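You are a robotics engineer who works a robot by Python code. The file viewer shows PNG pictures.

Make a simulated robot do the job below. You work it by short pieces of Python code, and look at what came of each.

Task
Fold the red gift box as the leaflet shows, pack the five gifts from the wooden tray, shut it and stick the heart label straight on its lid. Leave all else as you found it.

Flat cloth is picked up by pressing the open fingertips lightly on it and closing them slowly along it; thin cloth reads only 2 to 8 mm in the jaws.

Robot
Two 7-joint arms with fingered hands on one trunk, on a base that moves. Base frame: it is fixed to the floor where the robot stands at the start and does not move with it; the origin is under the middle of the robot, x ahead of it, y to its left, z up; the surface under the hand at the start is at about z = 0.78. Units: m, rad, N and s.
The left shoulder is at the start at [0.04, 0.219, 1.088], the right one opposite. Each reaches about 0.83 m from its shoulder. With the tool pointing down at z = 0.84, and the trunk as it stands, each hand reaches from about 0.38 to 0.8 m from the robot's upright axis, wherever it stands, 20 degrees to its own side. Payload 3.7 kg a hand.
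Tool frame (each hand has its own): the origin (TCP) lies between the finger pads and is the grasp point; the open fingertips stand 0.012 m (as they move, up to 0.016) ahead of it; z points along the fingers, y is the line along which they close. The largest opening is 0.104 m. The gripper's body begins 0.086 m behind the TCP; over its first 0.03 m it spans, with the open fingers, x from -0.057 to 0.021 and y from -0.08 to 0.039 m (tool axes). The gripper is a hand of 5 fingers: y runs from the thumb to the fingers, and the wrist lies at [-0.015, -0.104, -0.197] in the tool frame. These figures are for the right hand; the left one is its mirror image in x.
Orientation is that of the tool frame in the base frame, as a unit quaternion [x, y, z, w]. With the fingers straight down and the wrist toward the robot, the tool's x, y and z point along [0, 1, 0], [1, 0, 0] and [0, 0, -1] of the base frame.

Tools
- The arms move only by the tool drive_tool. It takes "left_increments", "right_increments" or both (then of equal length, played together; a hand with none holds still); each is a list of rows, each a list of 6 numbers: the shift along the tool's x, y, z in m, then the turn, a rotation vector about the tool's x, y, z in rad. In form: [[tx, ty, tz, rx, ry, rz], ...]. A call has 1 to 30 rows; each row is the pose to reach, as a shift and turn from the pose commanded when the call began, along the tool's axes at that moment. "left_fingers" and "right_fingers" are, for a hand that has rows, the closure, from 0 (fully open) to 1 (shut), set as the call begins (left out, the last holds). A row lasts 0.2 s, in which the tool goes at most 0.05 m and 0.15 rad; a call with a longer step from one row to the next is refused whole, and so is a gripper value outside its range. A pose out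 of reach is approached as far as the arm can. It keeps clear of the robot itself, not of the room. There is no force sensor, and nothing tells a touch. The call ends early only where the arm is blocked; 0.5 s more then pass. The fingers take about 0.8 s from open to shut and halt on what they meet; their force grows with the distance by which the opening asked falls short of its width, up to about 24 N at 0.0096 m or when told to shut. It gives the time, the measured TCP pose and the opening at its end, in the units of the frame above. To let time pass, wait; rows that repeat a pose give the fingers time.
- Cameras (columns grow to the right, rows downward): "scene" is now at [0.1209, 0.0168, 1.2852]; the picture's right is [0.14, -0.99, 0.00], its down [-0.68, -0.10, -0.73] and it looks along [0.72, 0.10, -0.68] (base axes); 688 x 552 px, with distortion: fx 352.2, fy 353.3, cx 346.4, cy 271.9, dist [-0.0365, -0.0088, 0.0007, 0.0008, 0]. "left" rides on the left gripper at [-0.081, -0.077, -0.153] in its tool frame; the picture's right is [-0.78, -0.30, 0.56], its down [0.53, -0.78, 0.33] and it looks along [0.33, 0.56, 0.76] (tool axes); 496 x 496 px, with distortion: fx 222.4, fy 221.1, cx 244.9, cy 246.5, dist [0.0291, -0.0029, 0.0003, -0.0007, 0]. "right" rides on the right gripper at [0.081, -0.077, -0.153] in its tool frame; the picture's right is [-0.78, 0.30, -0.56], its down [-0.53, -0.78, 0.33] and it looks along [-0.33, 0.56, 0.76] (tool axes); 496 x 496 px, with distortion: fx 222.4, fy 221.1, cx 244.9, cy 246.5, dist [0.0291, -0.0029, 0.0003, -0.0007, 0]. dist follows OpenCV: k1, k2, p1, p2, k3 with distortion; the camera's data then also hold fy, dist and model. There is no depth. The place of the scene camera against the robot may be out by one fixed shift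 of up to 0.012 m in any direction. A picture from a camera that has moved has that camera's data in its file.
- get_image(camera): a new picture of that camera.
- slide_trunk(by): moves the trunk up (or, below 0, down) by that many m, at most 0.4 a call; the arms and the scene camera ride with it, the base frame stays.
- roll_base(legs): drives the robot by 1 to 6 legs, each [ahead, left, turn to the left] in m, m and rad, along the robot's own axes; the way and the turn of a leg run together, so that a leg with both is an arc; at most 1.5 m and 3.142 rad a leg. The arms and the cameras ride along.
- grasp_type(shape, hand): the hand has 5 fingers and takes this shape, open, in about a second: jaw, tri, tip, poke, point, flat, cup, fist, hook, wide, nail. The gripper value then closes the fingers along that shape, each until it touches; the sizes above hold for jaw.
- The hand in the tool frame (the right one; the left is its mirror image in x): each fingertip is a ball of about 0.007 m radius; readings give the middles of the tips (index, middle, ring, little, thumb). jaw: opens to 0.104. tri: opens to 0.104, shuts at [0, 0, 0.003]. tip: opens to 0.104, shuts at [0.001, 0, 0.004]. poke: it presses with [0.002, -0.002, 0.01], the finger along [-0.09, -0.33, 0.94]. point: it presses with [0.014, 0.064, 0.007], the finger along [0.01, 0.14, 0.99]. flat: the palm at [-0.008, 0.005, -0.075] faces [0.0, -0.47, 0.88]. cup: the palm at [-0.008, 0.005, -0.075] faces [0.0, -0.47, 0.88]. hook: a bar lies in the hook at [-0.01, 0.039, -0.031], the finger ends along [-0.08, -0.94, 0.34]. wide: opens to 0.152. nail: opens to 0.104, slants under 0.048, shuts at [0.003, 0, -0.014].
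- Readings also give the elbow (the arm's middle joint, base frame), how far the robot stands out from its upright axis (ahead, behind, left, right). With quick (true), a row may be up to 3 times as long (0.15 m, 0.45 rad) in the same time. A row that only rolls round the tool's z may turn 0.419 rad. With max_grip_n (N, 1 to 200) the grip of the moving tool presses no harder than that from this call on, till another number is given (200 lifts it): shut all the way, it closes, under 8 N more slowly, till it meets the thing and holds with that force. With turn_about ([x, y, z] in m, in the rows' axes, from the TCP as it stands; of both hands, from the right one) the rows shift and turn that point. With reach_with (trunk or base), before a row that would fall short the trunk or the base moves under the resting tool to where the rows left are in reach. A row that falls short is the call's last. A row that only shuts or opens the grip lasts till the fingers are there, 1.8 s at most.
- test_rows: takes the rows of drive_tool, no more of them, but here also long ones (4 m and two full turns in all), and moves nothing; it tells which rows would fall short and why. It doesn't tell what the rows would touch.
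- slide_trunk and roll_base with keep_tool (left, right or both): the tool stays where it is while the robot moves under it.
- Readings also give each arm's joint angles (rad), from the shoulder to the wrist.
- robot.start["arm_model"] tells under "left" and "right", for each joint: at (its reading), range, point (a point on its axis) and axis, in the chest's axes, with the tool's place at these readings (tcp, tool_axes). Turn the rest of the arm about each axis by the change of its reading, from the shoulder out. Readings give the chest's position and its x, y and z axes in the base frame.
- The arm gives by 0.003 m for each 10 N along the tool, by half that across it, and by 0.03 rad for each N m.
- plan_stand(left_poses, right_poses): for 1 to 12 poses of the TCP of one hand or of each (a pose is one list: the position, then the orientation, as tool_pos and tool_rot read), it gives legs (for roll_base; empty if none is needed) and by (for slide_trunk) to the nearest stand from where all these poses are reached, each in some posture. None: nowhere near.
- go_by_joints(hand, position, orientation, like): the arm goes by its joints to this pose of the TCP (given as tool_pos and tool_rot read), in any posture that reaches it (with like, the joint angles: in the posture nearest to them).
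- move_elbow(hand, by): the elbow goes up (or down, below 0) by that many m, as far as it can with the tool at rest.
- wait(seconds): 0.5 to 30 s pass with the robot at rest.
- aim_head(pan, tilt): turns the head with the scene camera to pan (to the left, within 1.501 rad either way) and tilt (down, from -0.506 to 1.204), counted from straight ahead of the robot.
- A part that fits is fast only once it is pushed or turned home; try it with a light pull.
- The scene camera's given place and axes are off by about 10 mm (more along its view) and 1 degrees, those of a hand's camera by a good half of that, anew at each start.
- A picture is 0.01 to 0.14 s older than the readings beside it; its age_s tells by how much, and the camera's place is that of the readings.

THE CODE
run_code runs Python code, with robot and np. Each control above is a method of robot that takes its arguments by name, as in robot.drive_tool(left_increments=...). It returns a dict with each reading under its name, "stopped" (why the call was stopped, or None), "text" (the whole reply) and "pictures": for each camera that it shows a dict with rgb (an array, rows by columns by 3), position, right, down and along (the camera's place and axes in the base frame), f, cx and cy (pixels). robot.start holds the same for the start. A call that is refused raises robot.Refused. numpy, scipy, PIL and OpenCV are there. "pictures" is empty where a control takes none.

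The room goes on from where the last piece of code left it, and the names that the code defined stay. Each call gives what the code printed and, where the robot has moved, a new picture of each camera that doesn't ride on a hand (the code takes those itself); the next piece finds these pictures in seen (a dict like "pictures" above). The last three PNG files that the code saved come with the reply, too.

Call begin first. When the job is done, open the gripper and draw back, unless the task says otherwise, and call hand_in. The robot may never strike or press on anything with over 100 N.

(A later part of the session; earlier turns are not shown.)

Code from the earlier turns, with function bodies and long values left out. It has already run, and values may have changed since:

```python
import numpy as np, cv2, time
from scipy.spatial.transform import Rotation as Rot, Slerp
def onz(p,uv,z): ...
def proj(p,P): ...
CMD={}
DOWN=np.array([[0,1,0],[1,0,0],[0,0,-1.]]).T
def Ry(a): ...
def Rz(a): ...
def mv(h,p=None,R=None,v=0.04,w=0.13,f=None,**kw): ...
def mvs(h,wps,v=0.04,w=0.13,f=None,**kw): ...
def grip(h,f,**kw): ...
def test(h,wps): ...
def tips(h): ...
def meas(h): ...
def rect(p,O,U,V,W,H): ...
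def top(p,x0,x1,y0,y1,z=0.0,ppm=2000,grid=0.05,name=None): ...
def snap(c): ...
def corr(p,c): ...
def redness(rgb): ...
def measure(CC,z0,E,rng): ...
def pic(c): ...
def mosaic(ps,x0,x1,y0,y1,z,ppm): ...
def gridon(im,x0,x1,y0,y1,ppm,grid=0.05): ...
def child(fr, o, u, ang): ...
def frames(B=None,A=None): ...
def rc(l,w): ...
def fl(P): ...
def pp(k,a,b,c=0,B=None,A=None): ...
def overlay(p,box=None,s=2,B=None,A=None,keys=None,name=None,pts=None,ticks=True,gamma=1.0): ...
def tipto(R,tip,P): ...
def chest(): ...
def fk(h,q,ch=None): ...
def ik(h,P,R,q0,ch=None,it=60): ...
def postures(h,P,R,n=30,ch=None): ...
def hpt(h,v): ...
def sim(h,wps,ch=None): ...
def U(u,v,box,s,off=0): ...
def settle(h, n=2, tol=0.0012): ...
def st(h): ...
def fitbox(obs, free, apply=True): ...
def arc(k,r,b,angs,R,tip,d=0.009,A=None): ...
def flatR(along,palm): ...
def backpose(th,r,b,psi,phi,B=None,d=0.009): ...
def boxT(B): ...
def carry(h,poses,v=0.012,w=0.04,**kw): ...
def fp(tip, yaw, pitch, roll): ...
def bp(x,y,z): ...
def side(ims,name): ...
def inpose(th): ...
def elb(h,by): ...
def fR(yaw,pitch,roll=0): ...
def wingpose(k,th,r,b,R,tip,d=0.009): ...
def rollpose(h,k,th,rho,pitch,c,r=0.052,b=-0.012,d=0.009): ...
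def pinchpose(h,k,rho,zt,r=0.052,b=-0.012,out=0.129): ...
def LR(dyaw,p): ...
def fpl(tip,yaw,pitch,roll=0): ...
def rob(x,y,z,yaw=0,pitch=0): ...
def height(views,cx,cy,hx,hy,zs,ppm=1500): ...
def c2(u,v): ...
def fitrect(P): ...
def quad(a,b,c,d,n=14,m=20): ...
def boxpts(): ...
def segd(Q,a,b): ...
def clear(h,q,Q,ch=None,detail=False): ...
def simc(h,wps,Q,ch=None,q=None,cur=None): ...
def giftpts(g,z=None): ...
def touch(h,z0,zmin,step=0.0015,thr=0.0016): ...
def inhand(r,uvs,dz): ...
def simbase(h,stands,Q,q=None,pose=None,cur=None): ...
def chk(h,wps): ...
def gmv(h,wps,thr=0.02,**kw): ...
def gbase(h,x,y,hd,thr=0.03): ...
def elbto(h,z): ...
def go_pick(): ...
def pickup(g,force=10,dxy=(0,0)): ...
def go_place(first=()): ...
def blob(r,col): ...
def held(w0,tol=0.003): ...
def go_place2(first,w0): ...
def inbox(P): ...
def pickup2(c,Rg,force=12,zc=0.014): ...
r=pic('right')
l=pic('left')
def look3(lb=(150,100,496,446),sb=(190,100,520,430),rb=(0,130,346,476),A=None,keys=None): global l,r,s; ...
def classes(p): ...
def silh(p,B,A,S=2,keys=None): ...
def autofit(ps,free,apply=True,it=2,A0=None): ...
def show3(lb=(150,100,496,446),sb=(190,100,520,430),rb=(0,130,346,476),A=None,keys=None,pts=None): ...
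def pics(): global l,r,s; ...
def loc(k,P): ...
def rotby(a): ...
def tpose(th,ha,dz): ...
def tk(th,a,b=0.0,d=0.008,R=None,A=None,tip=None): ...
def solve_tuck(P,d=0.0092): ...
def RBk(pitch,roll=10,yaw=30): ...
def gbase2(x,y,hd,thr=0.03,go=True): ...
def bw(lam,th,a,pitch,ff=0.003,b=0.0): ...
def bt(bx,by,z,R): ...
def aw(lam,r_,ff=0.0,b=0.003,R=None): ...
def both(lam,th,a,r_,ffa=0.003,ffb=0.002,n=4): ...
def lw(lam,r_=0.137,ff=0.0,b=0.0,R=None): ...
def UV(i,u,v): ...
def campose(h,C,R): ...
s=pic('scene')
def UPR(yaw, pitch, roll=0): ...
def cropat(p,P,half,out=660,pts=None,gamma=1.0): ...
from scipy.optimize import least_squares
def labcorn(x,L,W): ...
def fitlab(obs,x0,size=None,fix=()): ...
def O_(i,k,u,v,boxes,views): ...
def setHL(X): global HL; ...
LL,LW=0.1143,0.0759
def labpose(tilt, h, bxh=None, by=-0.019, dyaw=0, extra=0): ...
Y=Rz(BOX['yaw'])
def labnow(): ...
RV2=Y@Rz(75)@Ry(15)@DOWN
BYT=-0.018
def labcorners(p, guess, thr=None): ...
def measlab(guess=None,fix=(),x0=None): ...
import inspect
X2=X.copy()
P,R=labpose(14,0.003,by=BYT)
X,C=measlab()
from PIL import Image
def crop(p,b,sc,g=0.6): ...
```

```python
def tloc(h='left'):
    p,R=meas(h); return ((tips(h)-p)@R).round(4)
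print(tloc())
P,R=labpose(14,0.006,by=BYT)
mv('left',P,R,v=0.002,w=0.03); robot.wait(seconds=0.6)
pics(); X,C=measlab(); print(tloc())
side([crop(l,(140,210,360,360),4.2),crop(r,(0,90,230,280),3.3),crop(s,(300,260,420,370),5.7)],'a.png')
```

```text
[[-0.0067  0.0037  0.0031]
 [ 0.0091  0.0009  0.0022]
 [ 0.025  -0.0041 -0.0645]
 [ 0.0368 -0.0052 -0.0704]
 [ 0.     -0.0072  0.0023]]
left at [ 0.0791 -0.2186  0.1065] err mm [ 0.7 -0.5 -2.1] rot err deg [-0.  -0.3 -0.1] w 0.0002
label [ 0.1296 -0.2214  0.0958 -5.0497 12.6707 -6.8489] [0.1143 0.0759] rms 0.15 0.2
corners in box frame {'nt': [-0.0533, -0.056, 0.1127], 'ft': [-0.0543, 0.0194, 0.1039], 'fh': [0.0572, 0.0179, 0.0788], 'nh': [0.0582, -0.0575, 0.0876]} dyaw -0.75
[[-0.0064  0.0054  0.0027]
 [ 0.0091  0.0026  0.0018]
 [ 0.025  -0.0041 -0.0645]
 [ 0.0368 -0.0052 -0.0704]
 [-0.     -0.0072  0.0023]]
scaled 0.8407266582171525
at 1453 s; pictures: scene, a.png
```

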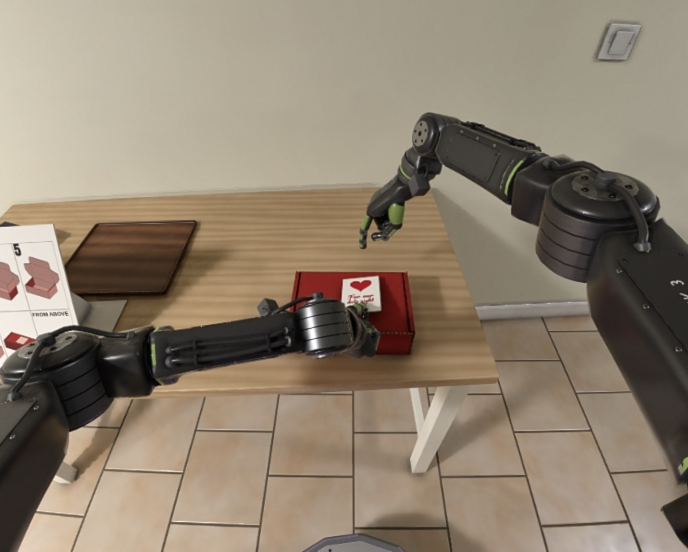

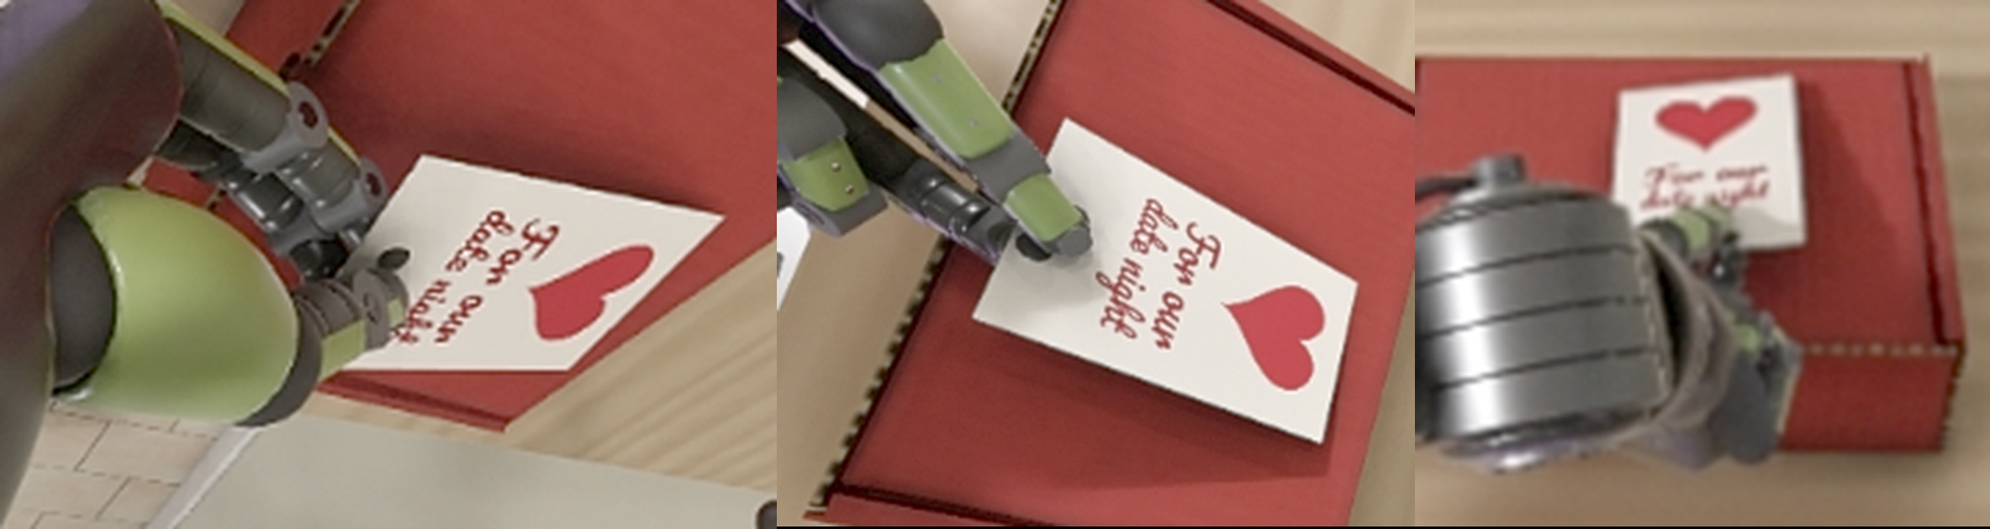

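```python
RV=Y@Rz(55)@Ry(-15)@DOWN
tl=tloc('right'); print(tl)
print(np.degrees(Rot.from_matrix(RV2@RV.T).as_rotvec()))
for R in (RV,RV2):
    P,_=bt(0.045,-0.018,0.088,R)
    print('TCP',inbox(P).round(3),'axes z',(R[:,2]@Y).round(2),'y',(R[:,1]@Y).round(2))
    print('tips',[inbox(P+R@t).round(3).tolist() for t in tl])
    print('cam',inbox(P+R@np.array([0.081,-0.077,-0.153])).round(3),'wrist',inbox(P+R@np.array([-0.015,-0.104,-0.197])).round(3))
    print('body',[inbox(P+R@np.array(v)).round(3).tolist() for v in [(-0.057,-0.08,-0.086),(0.021,-0.08,-0.086),(-0.057,-0.052,-0.02),(0.027,-0.052,-0.02)]])
    test('right',[bt(0.045,-0.018,0.12,R),bt(0.045,-0.018,0.084,R)])
p,R=meas('left')
print('left cam',inbox(p+R@np.array([-0.081,-0.077,-0.153])).round(3),'wrist',inbox(p+R@np.array([0.015,-0.104,-0.197])).round(3),'thumb base',inbox(p+R@np.array([0,-0.06,-0.07])).round(3))
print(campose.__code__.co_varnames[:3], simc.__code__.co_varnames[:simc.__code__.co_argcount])
```

```text
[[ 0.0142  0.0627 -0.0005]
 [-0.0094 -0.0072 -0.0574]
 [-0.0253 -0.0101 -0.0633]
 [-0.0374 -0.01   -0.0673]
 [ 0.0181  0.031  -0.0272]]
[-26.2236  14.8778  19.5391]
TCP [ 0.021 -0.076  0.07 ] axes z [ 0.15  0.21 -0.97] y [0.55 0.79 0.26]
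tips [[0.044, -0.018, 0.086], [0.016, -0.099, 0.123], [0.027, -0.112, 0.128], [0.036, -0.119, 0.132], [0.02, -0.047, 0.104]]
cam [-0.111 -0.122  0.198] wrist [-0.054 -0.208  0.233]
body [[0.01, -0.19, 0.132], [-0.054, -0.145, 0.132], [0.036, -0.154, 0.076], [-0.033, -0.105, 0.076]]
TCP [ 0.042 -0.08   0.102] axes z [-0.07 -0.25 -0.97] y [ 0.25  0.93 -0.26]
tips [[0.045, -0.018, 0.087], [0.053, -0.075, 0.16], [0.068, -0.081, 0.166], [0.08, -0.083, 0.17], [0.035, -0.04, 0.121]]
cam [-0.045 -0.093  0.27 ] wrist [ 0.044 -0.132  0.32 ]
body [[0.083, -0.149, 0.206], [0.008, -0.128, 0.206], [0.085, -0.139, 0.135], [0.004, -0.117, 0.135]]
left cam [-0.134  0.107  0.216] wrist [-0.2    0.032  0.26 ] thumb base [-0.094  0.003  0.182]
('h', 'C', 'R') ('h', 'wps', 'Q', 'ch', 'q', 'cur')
at 1453 s; pictures: scene
```

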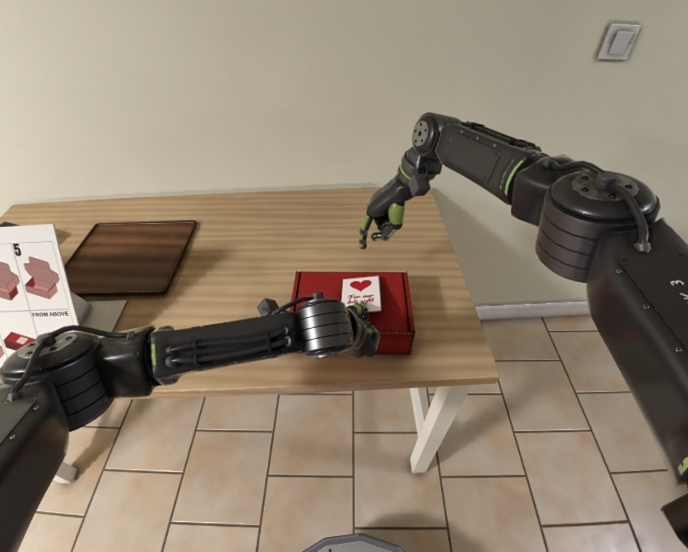

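```python
print(test('right',[bt(0.046,-0.019,0.125,RV2),bt(0.046,-0.019,0.084,RV2)]))
mvs('right',[bt(0.046,-0.019,0.125,RV2),bt(0.046,-0.019,0.105,RV2)],v=0.012)
settle('right')
pics(); print(inbox(tips('right')[0])+[0,0,0.002]); print(tloc())
try: X,C=measlab(guess=C[[0,1,2,3]])
except Exception as e: print(e)
side([crop(l,(140,170,400,360),3.3),crop(r,(0,60,330,400),1.85),crop(s,(290,220,440,370),4.2)],'a.png')
```

```text
every row is in reach
right fingertips at the last pose, as now bent (base frame): [[0.73, -0.402, 0.865], [0.753, -0.453, 0.939], [0.769, -0.455, 0.944], [0.781, -0.453, 0.948], [0.726, -0.425, 0.899]]
right at [ 0.1638 -0.2868  0.1221] err mm [-2.3 -0.1  0.8] rot err deg [-0.1 -0.   0. ] w 0.0001
[ 0.0461 -0.0196  0.1059]
[[-0.0064  0.0054  0.0027]
 [ 0.0105  0.0022  0.0026]
 [ 0.025  -0.0041 -0.0645]
 [ 0.0368 -0.0052 -0.0704]
 [ 0.     -0.0072  0.0023]]
label [ 0.1282 -0.2198  0.0887 -5.4637 11.637  -2.0115] [0.1143 0.0759] rms 0.29 0.5
corners in box frame {'nt': [-0.056, -0.0544, 0.1016], 'ft': [-0.055, 0.0215, 0.099], 'fh': [0.057, 0.0192, 0.0759], 'nh': [0.056, -0.0566, 0.0785]} dyaw -1.16
scaled 0.9485224022878932
at 1456 s; pictures: scene, a.png
```

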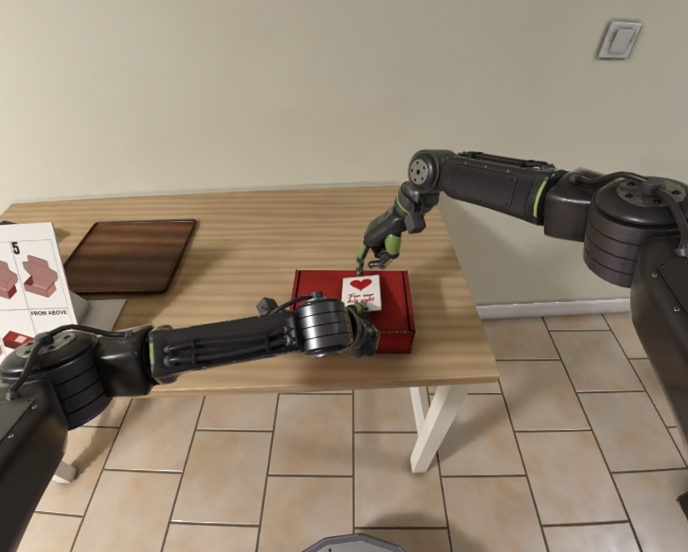

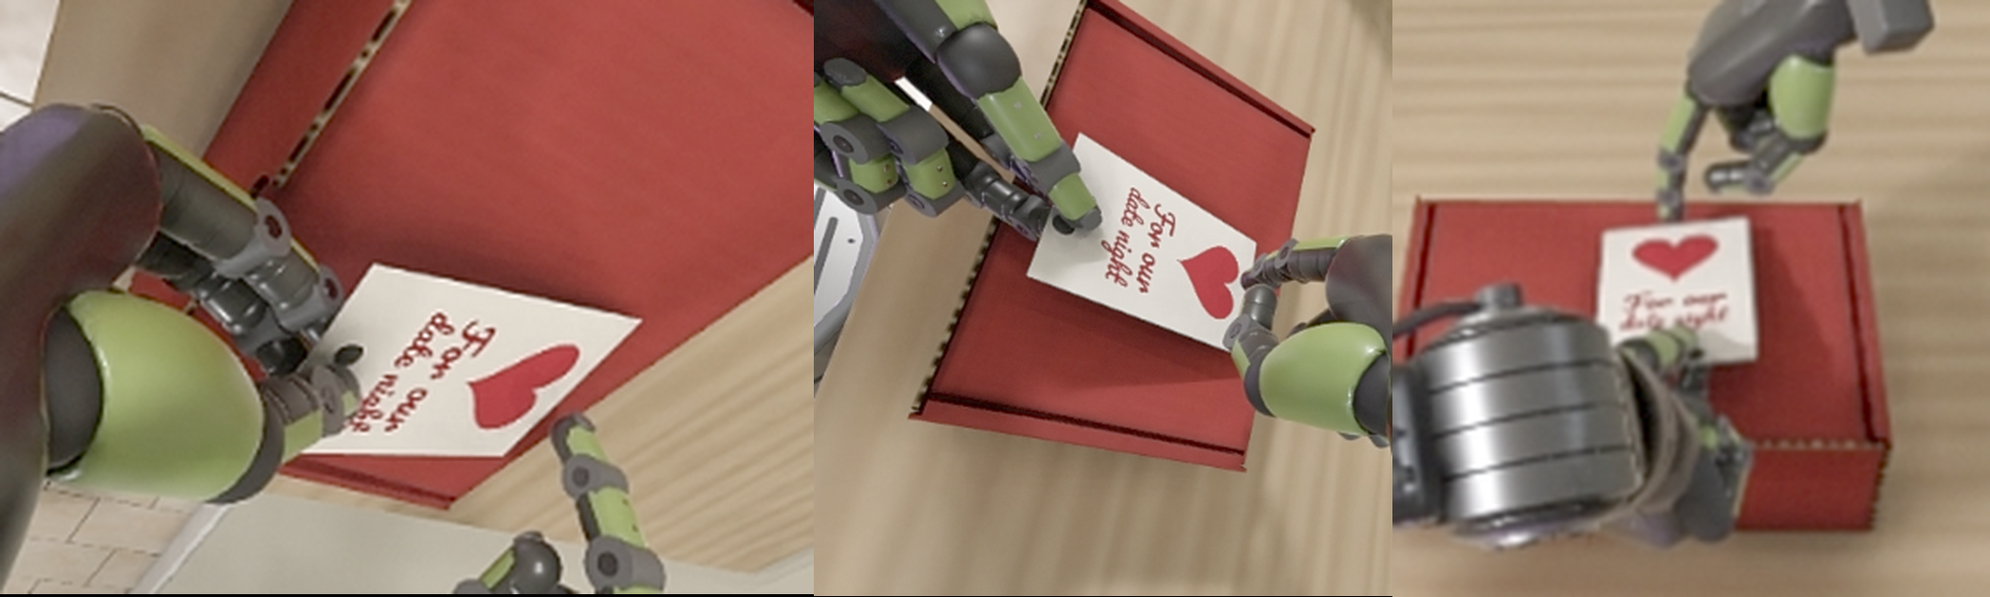

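```python
ims=[]
for z in (0.095,0.091,0.0875):
    mv('right',*bt(0.043,-0.019,z,RV2),v=0.003)
    pics(); print(z,(inbox(tips('right')[0])+[0,0,0.002]).round(4),tloc('right')[0],tloc()[:2].tolist())
    ims.append(crop(l,(170,210,380,360),3.1))
side(ims,'b.png')
side([crop(l,(140,170,400,360),3.3),crop(r,(0,60,330,400),1.85),crop(s,(290,220,440,370),4.2)],'a.png')
```

```text
right at [ 0.1639 -0.2853  0.1124] err mm [0.8 1.2 1.1] rot err deg [-0.1 -0.  -0.1] w 0.0001
0.095 [ 0.0434 -0.0179  0.0966] [ 0.0142  0.0627 -0.0005] [[-0.0064, 0.0054, 0.0027], [0.0105, 0.0022, 0.0026]]
right at [ 0.1641 -0.285   0.1074] err mm [1.  1.4 0.1] rot err deg [ 0.  -0.1 -0.1] w 0.0001
0.091 [ 0.0436 -0.0176  0.0917] [ 0.0142  0.0627 -0.0005] [[-0.0063, 0.0041, 0.0025], [0.0105, 0.0022, 0.0026]]
right at [ 0.1639 -0.2854  0.106 ] err mm [0.8 1.1 2.2] rot err deg [ 0.3 -0.3  0.3] w 0.0001
0.0875 [ 0.0438 -0.0178  0.0908] [ 0.0135  0.0629 -0.0007] [[-0.0063, 0.0041, 0.0025], [0.0098, 0.0025, 0.0033]]
scaled 0.9485224022878932
at 1459 s; pictures: scene, b.png, a.png
```

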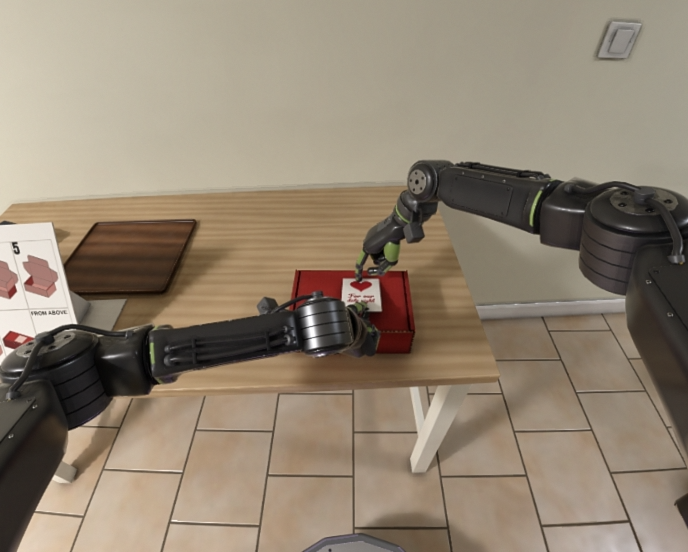

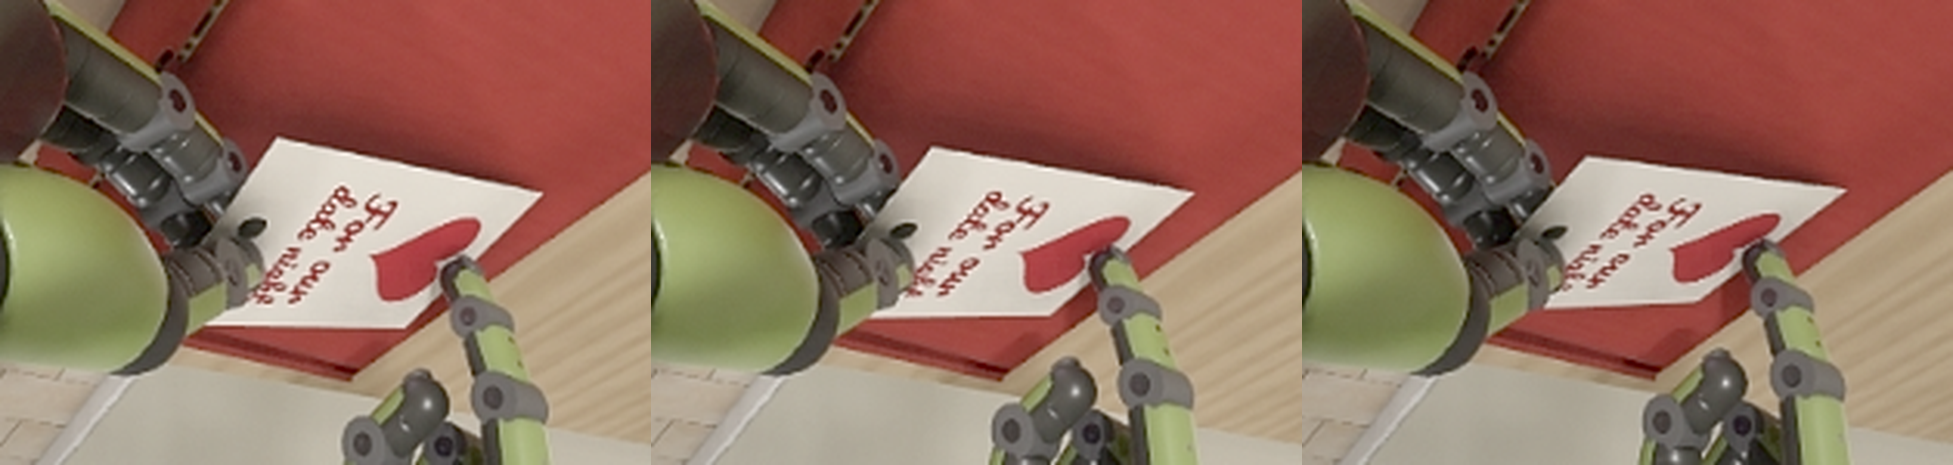

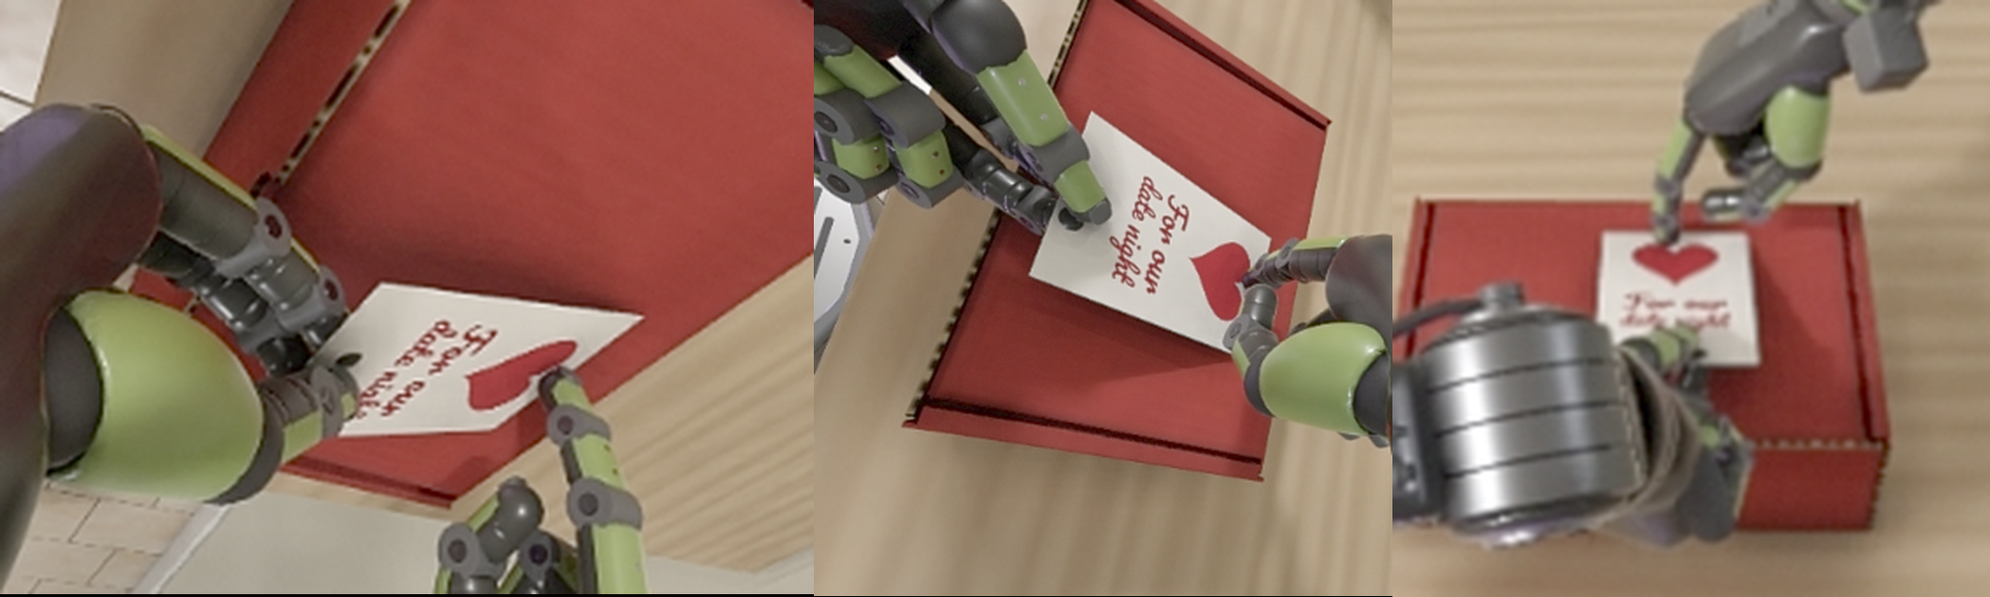

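```python
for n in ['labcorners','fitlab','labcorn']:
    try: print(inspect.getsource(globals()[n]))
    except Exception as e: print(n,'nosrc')
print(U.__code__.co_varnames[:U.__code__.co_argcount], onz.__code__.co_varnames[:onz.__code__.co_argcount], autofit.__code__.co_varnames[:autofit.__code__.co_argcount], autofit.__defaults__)
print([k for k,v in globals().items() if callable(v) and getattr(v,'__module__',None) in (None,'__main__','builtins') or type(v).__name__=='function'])
crop(r,(60,90,330,340),3.6).save('a.png')
```

```text
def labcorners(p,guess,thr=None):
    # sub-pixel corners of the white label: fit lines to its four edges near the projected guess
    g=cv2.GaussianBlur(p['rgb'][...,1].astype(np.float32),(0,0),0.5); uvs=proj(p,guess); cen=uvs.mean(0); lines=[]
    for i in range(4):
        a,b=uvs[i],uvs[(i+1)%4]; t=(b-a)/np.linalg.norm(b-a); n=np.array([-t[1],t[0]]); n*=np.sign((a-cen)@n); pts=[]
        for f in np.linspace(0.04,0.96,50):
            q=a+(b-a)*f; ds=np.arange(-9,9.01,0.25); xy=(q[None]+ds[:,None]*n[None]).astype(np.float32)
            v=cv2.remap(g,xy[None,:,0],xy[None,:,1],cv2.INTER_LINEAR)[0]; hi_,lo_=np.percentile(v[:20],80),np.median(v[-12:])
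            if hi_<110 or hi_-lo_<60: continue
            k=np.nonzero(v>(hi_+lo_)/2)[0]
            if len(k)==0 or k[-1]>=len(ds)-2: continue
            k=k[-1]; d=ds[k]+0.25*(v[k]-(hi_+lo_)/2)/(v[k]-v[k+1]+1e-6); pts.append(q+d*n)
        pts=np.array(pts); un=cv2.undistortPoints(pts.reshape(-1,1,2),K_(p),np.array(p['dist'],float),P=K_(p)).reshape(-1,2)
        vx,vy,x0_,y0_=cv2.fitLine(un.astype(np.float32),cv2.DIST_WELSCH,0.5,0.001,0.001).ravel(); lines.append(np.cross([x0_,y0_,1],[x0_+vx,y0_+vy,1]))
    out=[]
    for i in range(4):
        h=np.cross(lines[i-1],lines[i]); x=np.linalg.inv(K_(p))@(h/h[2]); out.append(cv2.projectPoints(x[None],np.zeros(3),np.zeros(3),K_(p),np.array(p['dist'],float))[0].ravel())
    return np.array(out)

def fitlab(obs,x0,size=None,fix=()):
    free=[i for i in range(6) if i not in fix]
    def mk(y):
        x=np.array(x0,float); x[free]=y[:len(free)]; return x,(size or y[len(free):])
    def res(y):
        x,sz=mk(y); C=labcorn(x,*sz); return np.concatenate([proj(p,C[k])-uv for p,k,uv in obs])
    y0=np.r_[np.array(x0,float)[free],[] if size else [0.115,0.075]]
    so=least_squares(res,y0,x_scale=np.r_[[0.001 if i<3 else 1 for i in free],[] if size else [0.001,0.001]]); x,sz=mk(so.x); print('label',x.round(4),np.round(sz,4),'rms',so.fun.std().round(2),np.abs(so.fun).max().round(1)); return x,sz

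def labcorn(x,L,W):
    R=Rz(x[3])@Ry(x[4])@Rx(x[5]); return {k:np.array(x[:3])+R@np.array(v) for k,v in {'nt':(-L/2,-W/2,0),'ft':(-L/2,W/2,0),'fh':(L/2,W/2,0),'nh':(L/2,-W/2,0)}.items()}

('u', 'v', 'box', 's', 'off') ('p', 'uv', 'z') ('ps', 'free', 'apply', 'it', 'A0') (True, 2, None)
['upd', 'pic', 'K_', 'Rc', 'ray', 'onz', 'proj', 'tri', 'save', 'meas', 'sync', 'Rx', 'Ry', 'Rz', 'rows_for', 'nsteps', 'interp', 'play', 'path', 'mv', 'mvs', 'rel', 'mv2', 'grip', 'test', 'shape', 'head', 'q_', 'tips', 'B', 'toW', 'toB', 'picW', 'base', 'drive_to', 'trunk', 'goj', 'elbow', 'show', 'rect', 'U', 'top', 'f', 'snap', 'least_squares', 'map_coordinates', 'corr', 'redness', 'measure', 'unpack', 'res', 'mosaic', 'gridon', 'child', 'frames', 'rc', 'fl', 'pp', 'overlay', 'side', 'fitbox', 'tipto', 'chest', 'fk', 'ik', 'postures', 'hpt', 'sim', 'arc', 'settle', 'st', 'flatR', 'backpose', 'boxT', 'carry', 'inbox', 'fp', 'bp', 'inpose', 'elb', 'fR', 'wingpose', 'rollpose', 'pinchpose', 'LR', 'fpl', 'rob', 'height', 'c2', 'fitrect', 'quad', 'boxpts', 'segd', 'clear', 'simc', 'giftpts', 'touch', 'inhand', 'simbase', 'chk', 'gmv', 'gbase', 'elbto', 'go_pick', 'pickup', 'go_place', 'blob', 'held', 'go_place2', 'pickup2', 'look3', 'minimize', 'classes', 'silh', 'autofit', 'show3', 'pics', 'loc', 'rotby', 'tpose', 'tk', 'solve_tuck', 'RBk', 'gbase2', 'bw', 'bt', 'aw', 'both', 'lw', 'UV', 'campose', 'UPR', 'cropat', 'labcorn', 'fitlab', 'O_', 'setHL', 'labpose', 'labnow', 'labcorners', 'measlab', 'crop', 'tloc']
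at 1459 s; pictures: a.png
```

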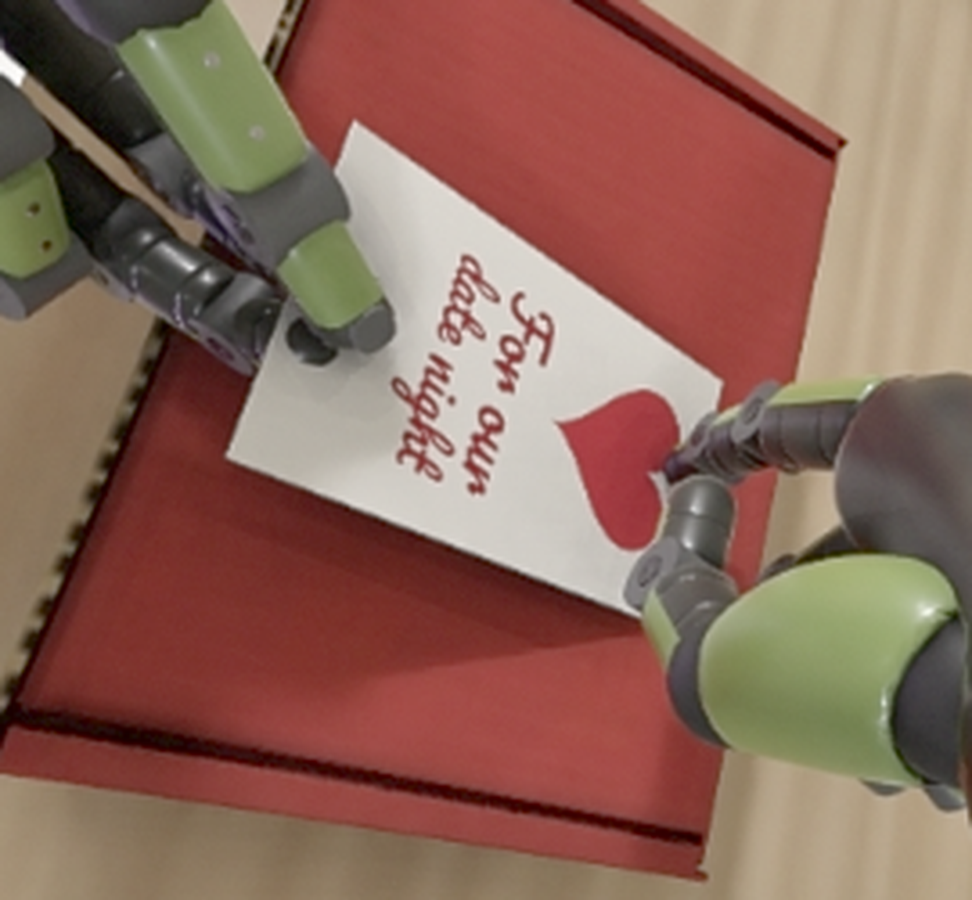

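```python
def UVc(u,v,b=(60,90),sc=3.6): return np.array([b[0]+u/sc-0.5,b[1]+v/sc-0.5])
o3={'ft':UVc(355,120),'fh':UVc(724,382),'nt':UVc(225,457)}; e=UVc(637,617)
def res_(y,roll):
    x=np.r_[y,roll]; Cc=labcorn(x,LL,LW); out=[proj(r,Cc[k]).ravel()-u for k,u in o3.items()]
    pts=proj(r,np.array([Cc['nt']+(Cc['nh']-Cc['nt'])*f for f in (0.85,1.0)])); t=pts[1]-pts[0]; t/=np.linalg.norm(t)
    out.append([t[0]*(e-pts[0])[1]-t[1]*(e-pts[0])[0]]); return np.concatenate(out)
for roll in (-1,0,1):
    so=least_squares(res_,[0.13,-0.22,0.09,-4.3,13],args=(roll,),x_scale=[.001,.001,.001,1,1]); Cc=labcorn(np.r_[so.x,roll],LL,LW)
    print(roll,so.x.round(4),so.fun.round(1),{k:(inbox(v)+[0,0,0.002]).round(4).tolist() for k,v in Cc.items()})
a=onz(r,UVc(846,142),0.078); b=onz(r,UVc(707,879),0.078); print(inbox(a),inbox(b),np.degrees(np.arctan2((a-b)[1],(a-b)[0]))-90)
a=onz(r,UVc(0,773),0.078); print(inbox(a),np.degrees(np.arctan2((b-a)[1],(b-a)[0])))
```

```text
-1 [ 0.1271 -0.2224  0.0963 -4.8894 15.7608] [-0.4 -0.1  0.1  0.6  0.3 -0.1  0.2] {'nt': [-0.0557, -0.0576, 0.1124], 'ft': [-0.0553, 0.0183, 0.1112], 'fh': [0.0547, 0.0172, 0.0801], 'nh': [0.0543, -0.0587, 0.0814]}
0 [ 0.127  -0.222   0.0952 -4.8488 15.7599] [-0.2 -0.1  0.1  0.4  0.1 -0.   0.2] {'nt': [-0.0559, -0.0573, 0.1107], 'ft': [-0.0552, 0.0186, 0.1107], 'fh': [0.0548, 0.0176, 0.0797], 'nh': [0.0541, -0.0583, 0.0797]}
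1 [ 0.127  -0.2216  0.0942 -4.8063 15.7608] [-0.1 -0.   0.   0.2  0.   0.   0.2] {'nt': [-0.0561, -0.0569, 0.1091], 'ft': [-0.0551, 0.0189, 0.1104], 'fh': [0.0549, 0.018, 0.0793], 'nh': [0.0539, -0.0579, 0.078]}
[0.0822 0.1228 0.076 ] [ 0.081  -0.1204  0.076 ] -4.5691332644073555
[-0.0745 -0.1202  0.076 ] -4.353992545449523
at 1459 s; pictures: none, as the robot has not moved
```

```python
mv('right',*bt(0.043,-0.019,0.0865,RV2),v=0.003)
for f in (0.95,0.90):
    grip('left',f); print(tloc()[[0,1,4]].tolist())
pics(); print((inbox(tips('right')[0])+[0,0,0.002]).round(4),tloc('right')[0],[(inbox(v)+[0,0,0.002]).round(4).tolist() for v in tips('left')[[0,1,4]]])
side([crop(l,(140,170,400,360),3.3),crop(r,(0,60,330,400),1.85),crop(s,(290,220,440,370),4.2)],'a.png')
```

```text
right at [ 0.1641 -0.285   0.1056] err mm [1.  1.4 2.8] rot err deg [ 0.4 -0.3  0.3] w 0.0957
left at [ 0.0776 -0.2198  0.1075] err mm [-0.8 -1.6 -1.1] rot err deg [-0.  -0.2 -0.2] w 0.0035
[[-0.0076, 0.0052, 0.0035], [0.0093, 0.0027, 0.0021], [0.002, -0.0106, 0.0031]]
left at [ 0.0778 -0.2191  0.1106] err mm [-0.6 -0.9  2. ] rot err deg [-0.2  0.2  0.1] w 0.0085
[[-0.0083, 0.0079, 0.0033], [0.0088, 0.0059, 0.0011], [0.0009, -0.0117, 0.0035]]
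[ 0.0433 -0.0172  0.0906] [ 0.0142  0.0631 -0.0005] [[-0.0463, -0.0138, 0.1015], [-0.0538, -0.029, 0.1052], [-0.0437, -0.0233, 0.1208]]
scaled 0.9485224022878932
at 1462 s; pictures: scene, a.png
```

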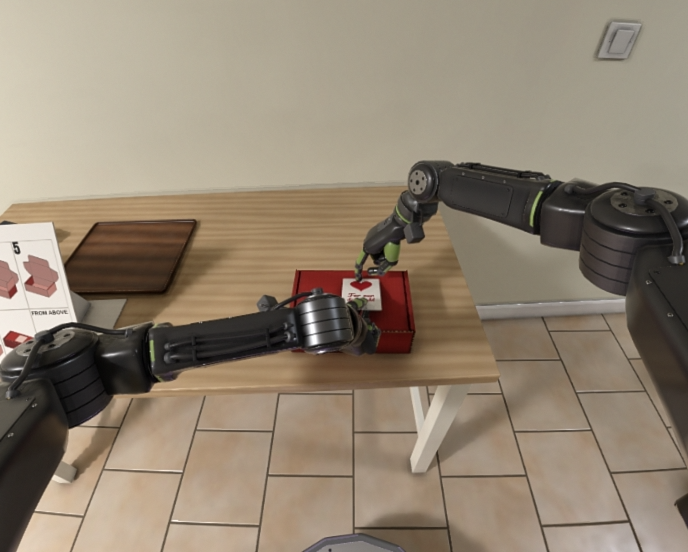

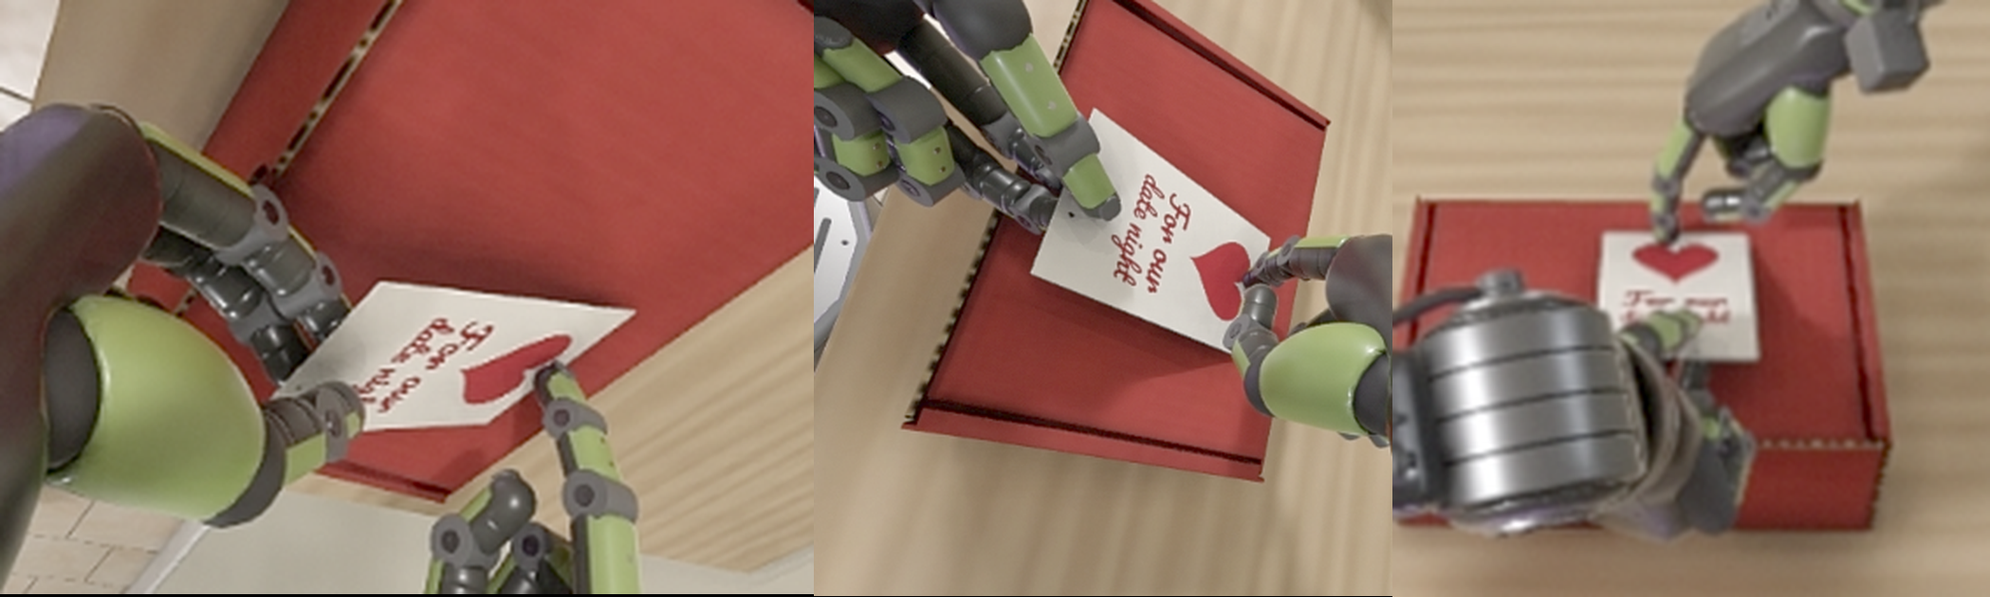

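```python
grip('left',0.87)
P0,R0=CMD['left']; P0=P0.copy(); ims=[]
for d,dz in ((0.008,-0.002),(0.016,-0.003)):
    mv('left',P0+Y@np.array([-d,0,dz]),R0,v=0.002)
    pics(); print((inbox(tips('right')[0])+[0,0,0.002]).round(4),[(inbox(v)+[0,0,0.002]).round(4).tolist() for v in tips('left')[[0,1,4]]])
    ims+= [crop(r,(60,90,330,340),2.0),crop(s,(310,250,420,360),4.5)]
side(ims,'a.png')
```

```text
left at [ 0.0785 -0.2203  0.1144] err mm [ 0.1 -2.2  5.8] rot err deg [-0.4  0.2 -0. ] w 0.0149
left at [ 0.0738 -0.2208  0.1132] err mm [ 3.5 -3.2  6.6] rot err deg [-0.4  0.2 -0. ] w 0.0147
[ 0.0431 -0.0186  0.0902] [[-0.0511, -0.0153, 0.0989], [-0.0574, -0.0307, 0.0993], [-0.0471, -0.0239, 0.126]]
left at [ 0.0642 -0.2193  0.1117] err mm [ 1.8 -2.4  6.1] rot err deg [-0.6 -0.4  0.2] w 0.0148
[ 0.0435 -0.0175  0.0894] [[-0.0609, -0.0146, 0.0965], [-0.0671, -0.0312, 0.0999], [-0.057, -0.0231, 0.1246]]
scaled 0.961352657004831
at 1465 s; pictures: scene, a.png
```

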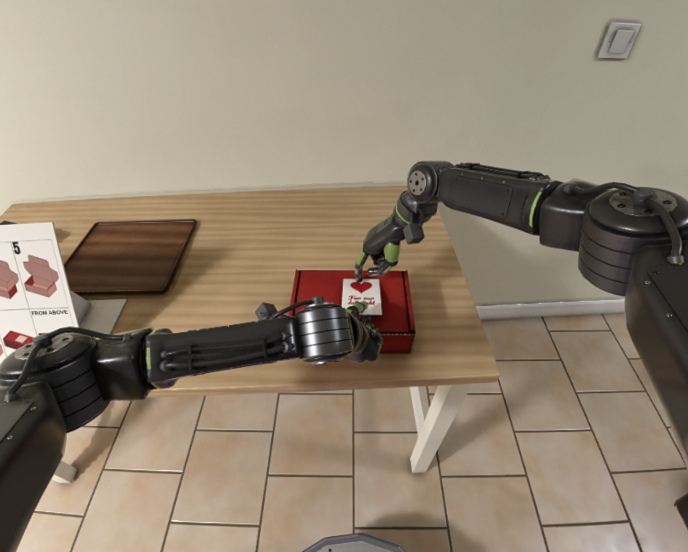

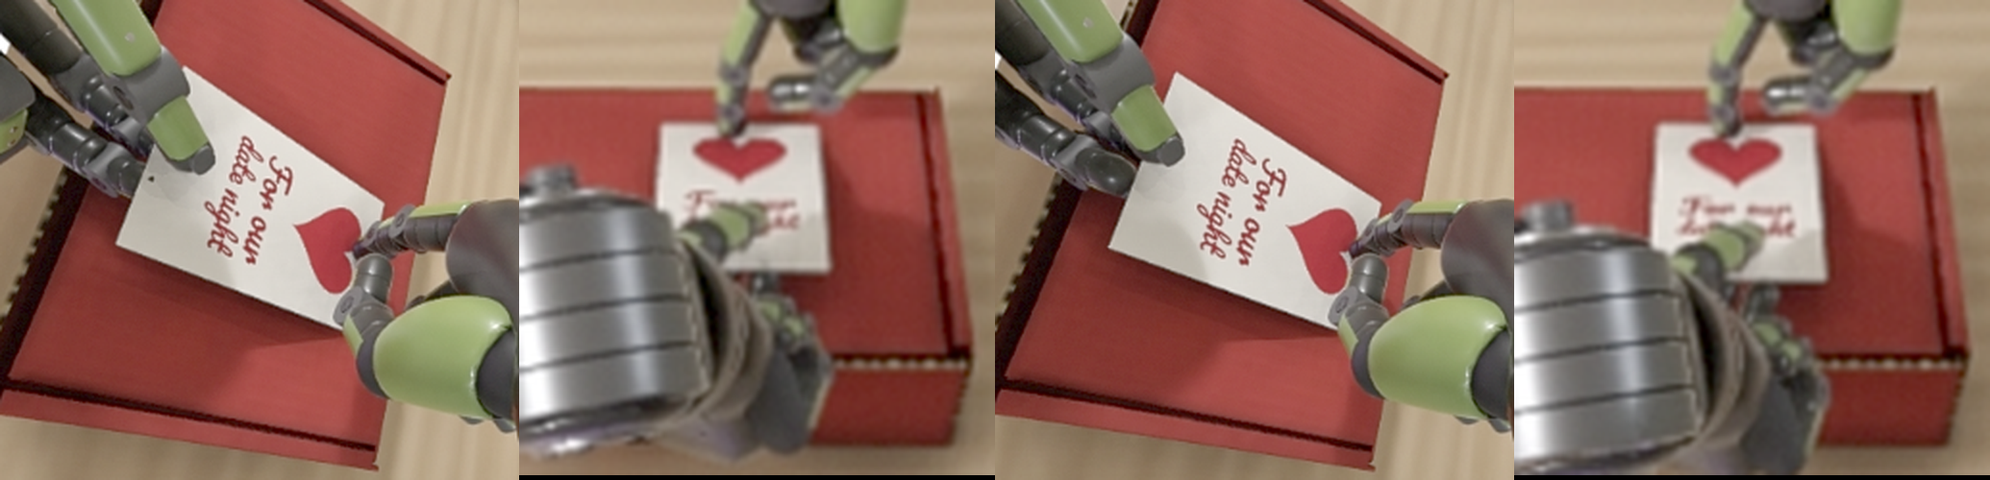

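```python
mv('left',P0+Y@np.array([-0.013,0,0.008]),R0,v=0.004)
robot.wait(seconds=0.5)
pics(); print((inbox(tips('right')[0])+[0,0,0.002]).round(4),[(inbox(v)+[0,0,0.002]).round(4).tolist() for v in tips('left')[[0,1,4]]], meas('left')[0]-CMD['left'][0])
side([crop(l,(120,100,400,360),2.5),crop(r,(0,60,330,400),1.9),crop(s,(290,220,440,370),4.3)],'a.png')
```

```text
left at [ 0.066  -0.2201  0.1176] err mm [ 0.6 -2.9  1. ] rot err deg [-0.6 -0.3  0.2] w 0.0155
[ 0.0431 -0.0185  0.0887] [[-0.0579, -0.0151, 0.1027], [-0.0653, -0.0324, 0.0966], [-0.0551, -0.0237, 0.1305]] [ 0.0006 -0.0029  0.001 ]
at 1467 s; pictures: scene, a.png
```

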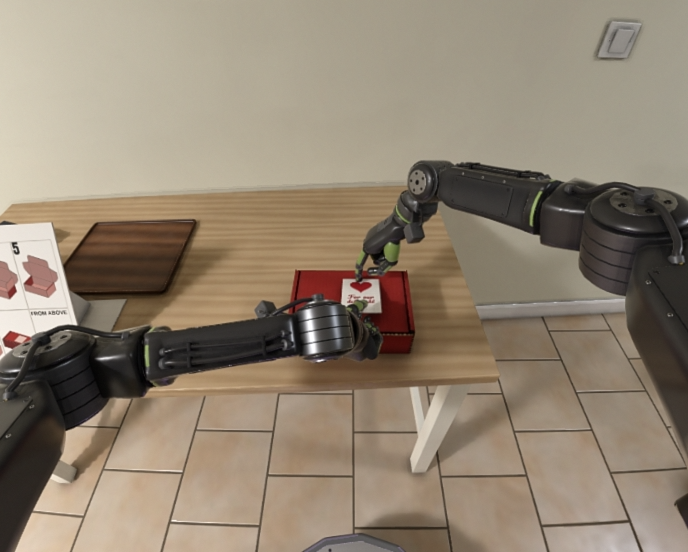

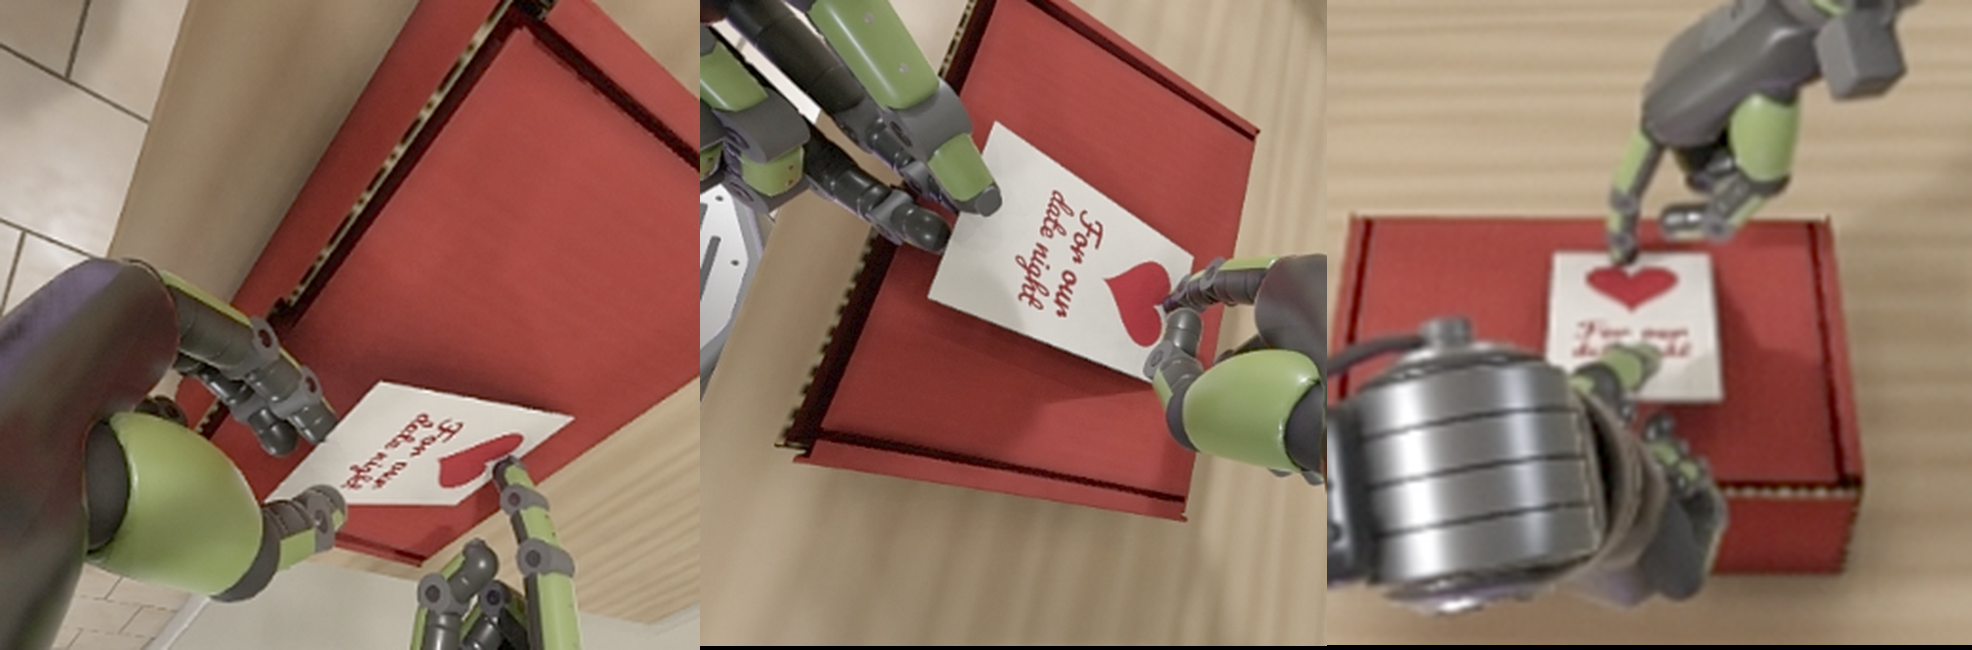

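```python
mv('right',*bt(0.043,-0.019,0.0855,RV2),v=0.003)
mvs('left',[(P0+Y@np.array([-0.017,0,0.011]),R0),(P0+Y@np.array([-0.030,0,0.013]),R0)],v=0.002)
pics(); print((inbox(tips('right')[0])+[0,0,0.002]).round(4),[(inbox(v)+[0,0,0.002]).round(4).tolist() for v in tips('left')[[0,1,4]]], meas('left')[0]-CMD['left'][0])
side([crop(l,(120,100,400,360),2.5),crop(r,(0,60,330,400),1.9),crop(s,(290,220,440,370),4.3)],'a.png')
```

```text
right at [ 0.1642 -0.2862  0.1037] err mm [1.1 0.2 1.9] rot err deg [ 0.6 -0.3  0.2] w 0.0
left at [ 0.0459 -0.216   0.1152] err mm [-2.6 -0.2 -6.4] rot err deg [-0.2 -0.1  0.3] w 0.0143
[ 0.0438 -0.02    0.0866] [[-0.0786, -0.0133, 0.1003], [-0.0853, -0.0275, 0.1009], [-0.0754, -0.0213, 0.128]] [-0.0026 -0.0002 -0.0064]
at 1470 s; pictures: scene, a.png
```

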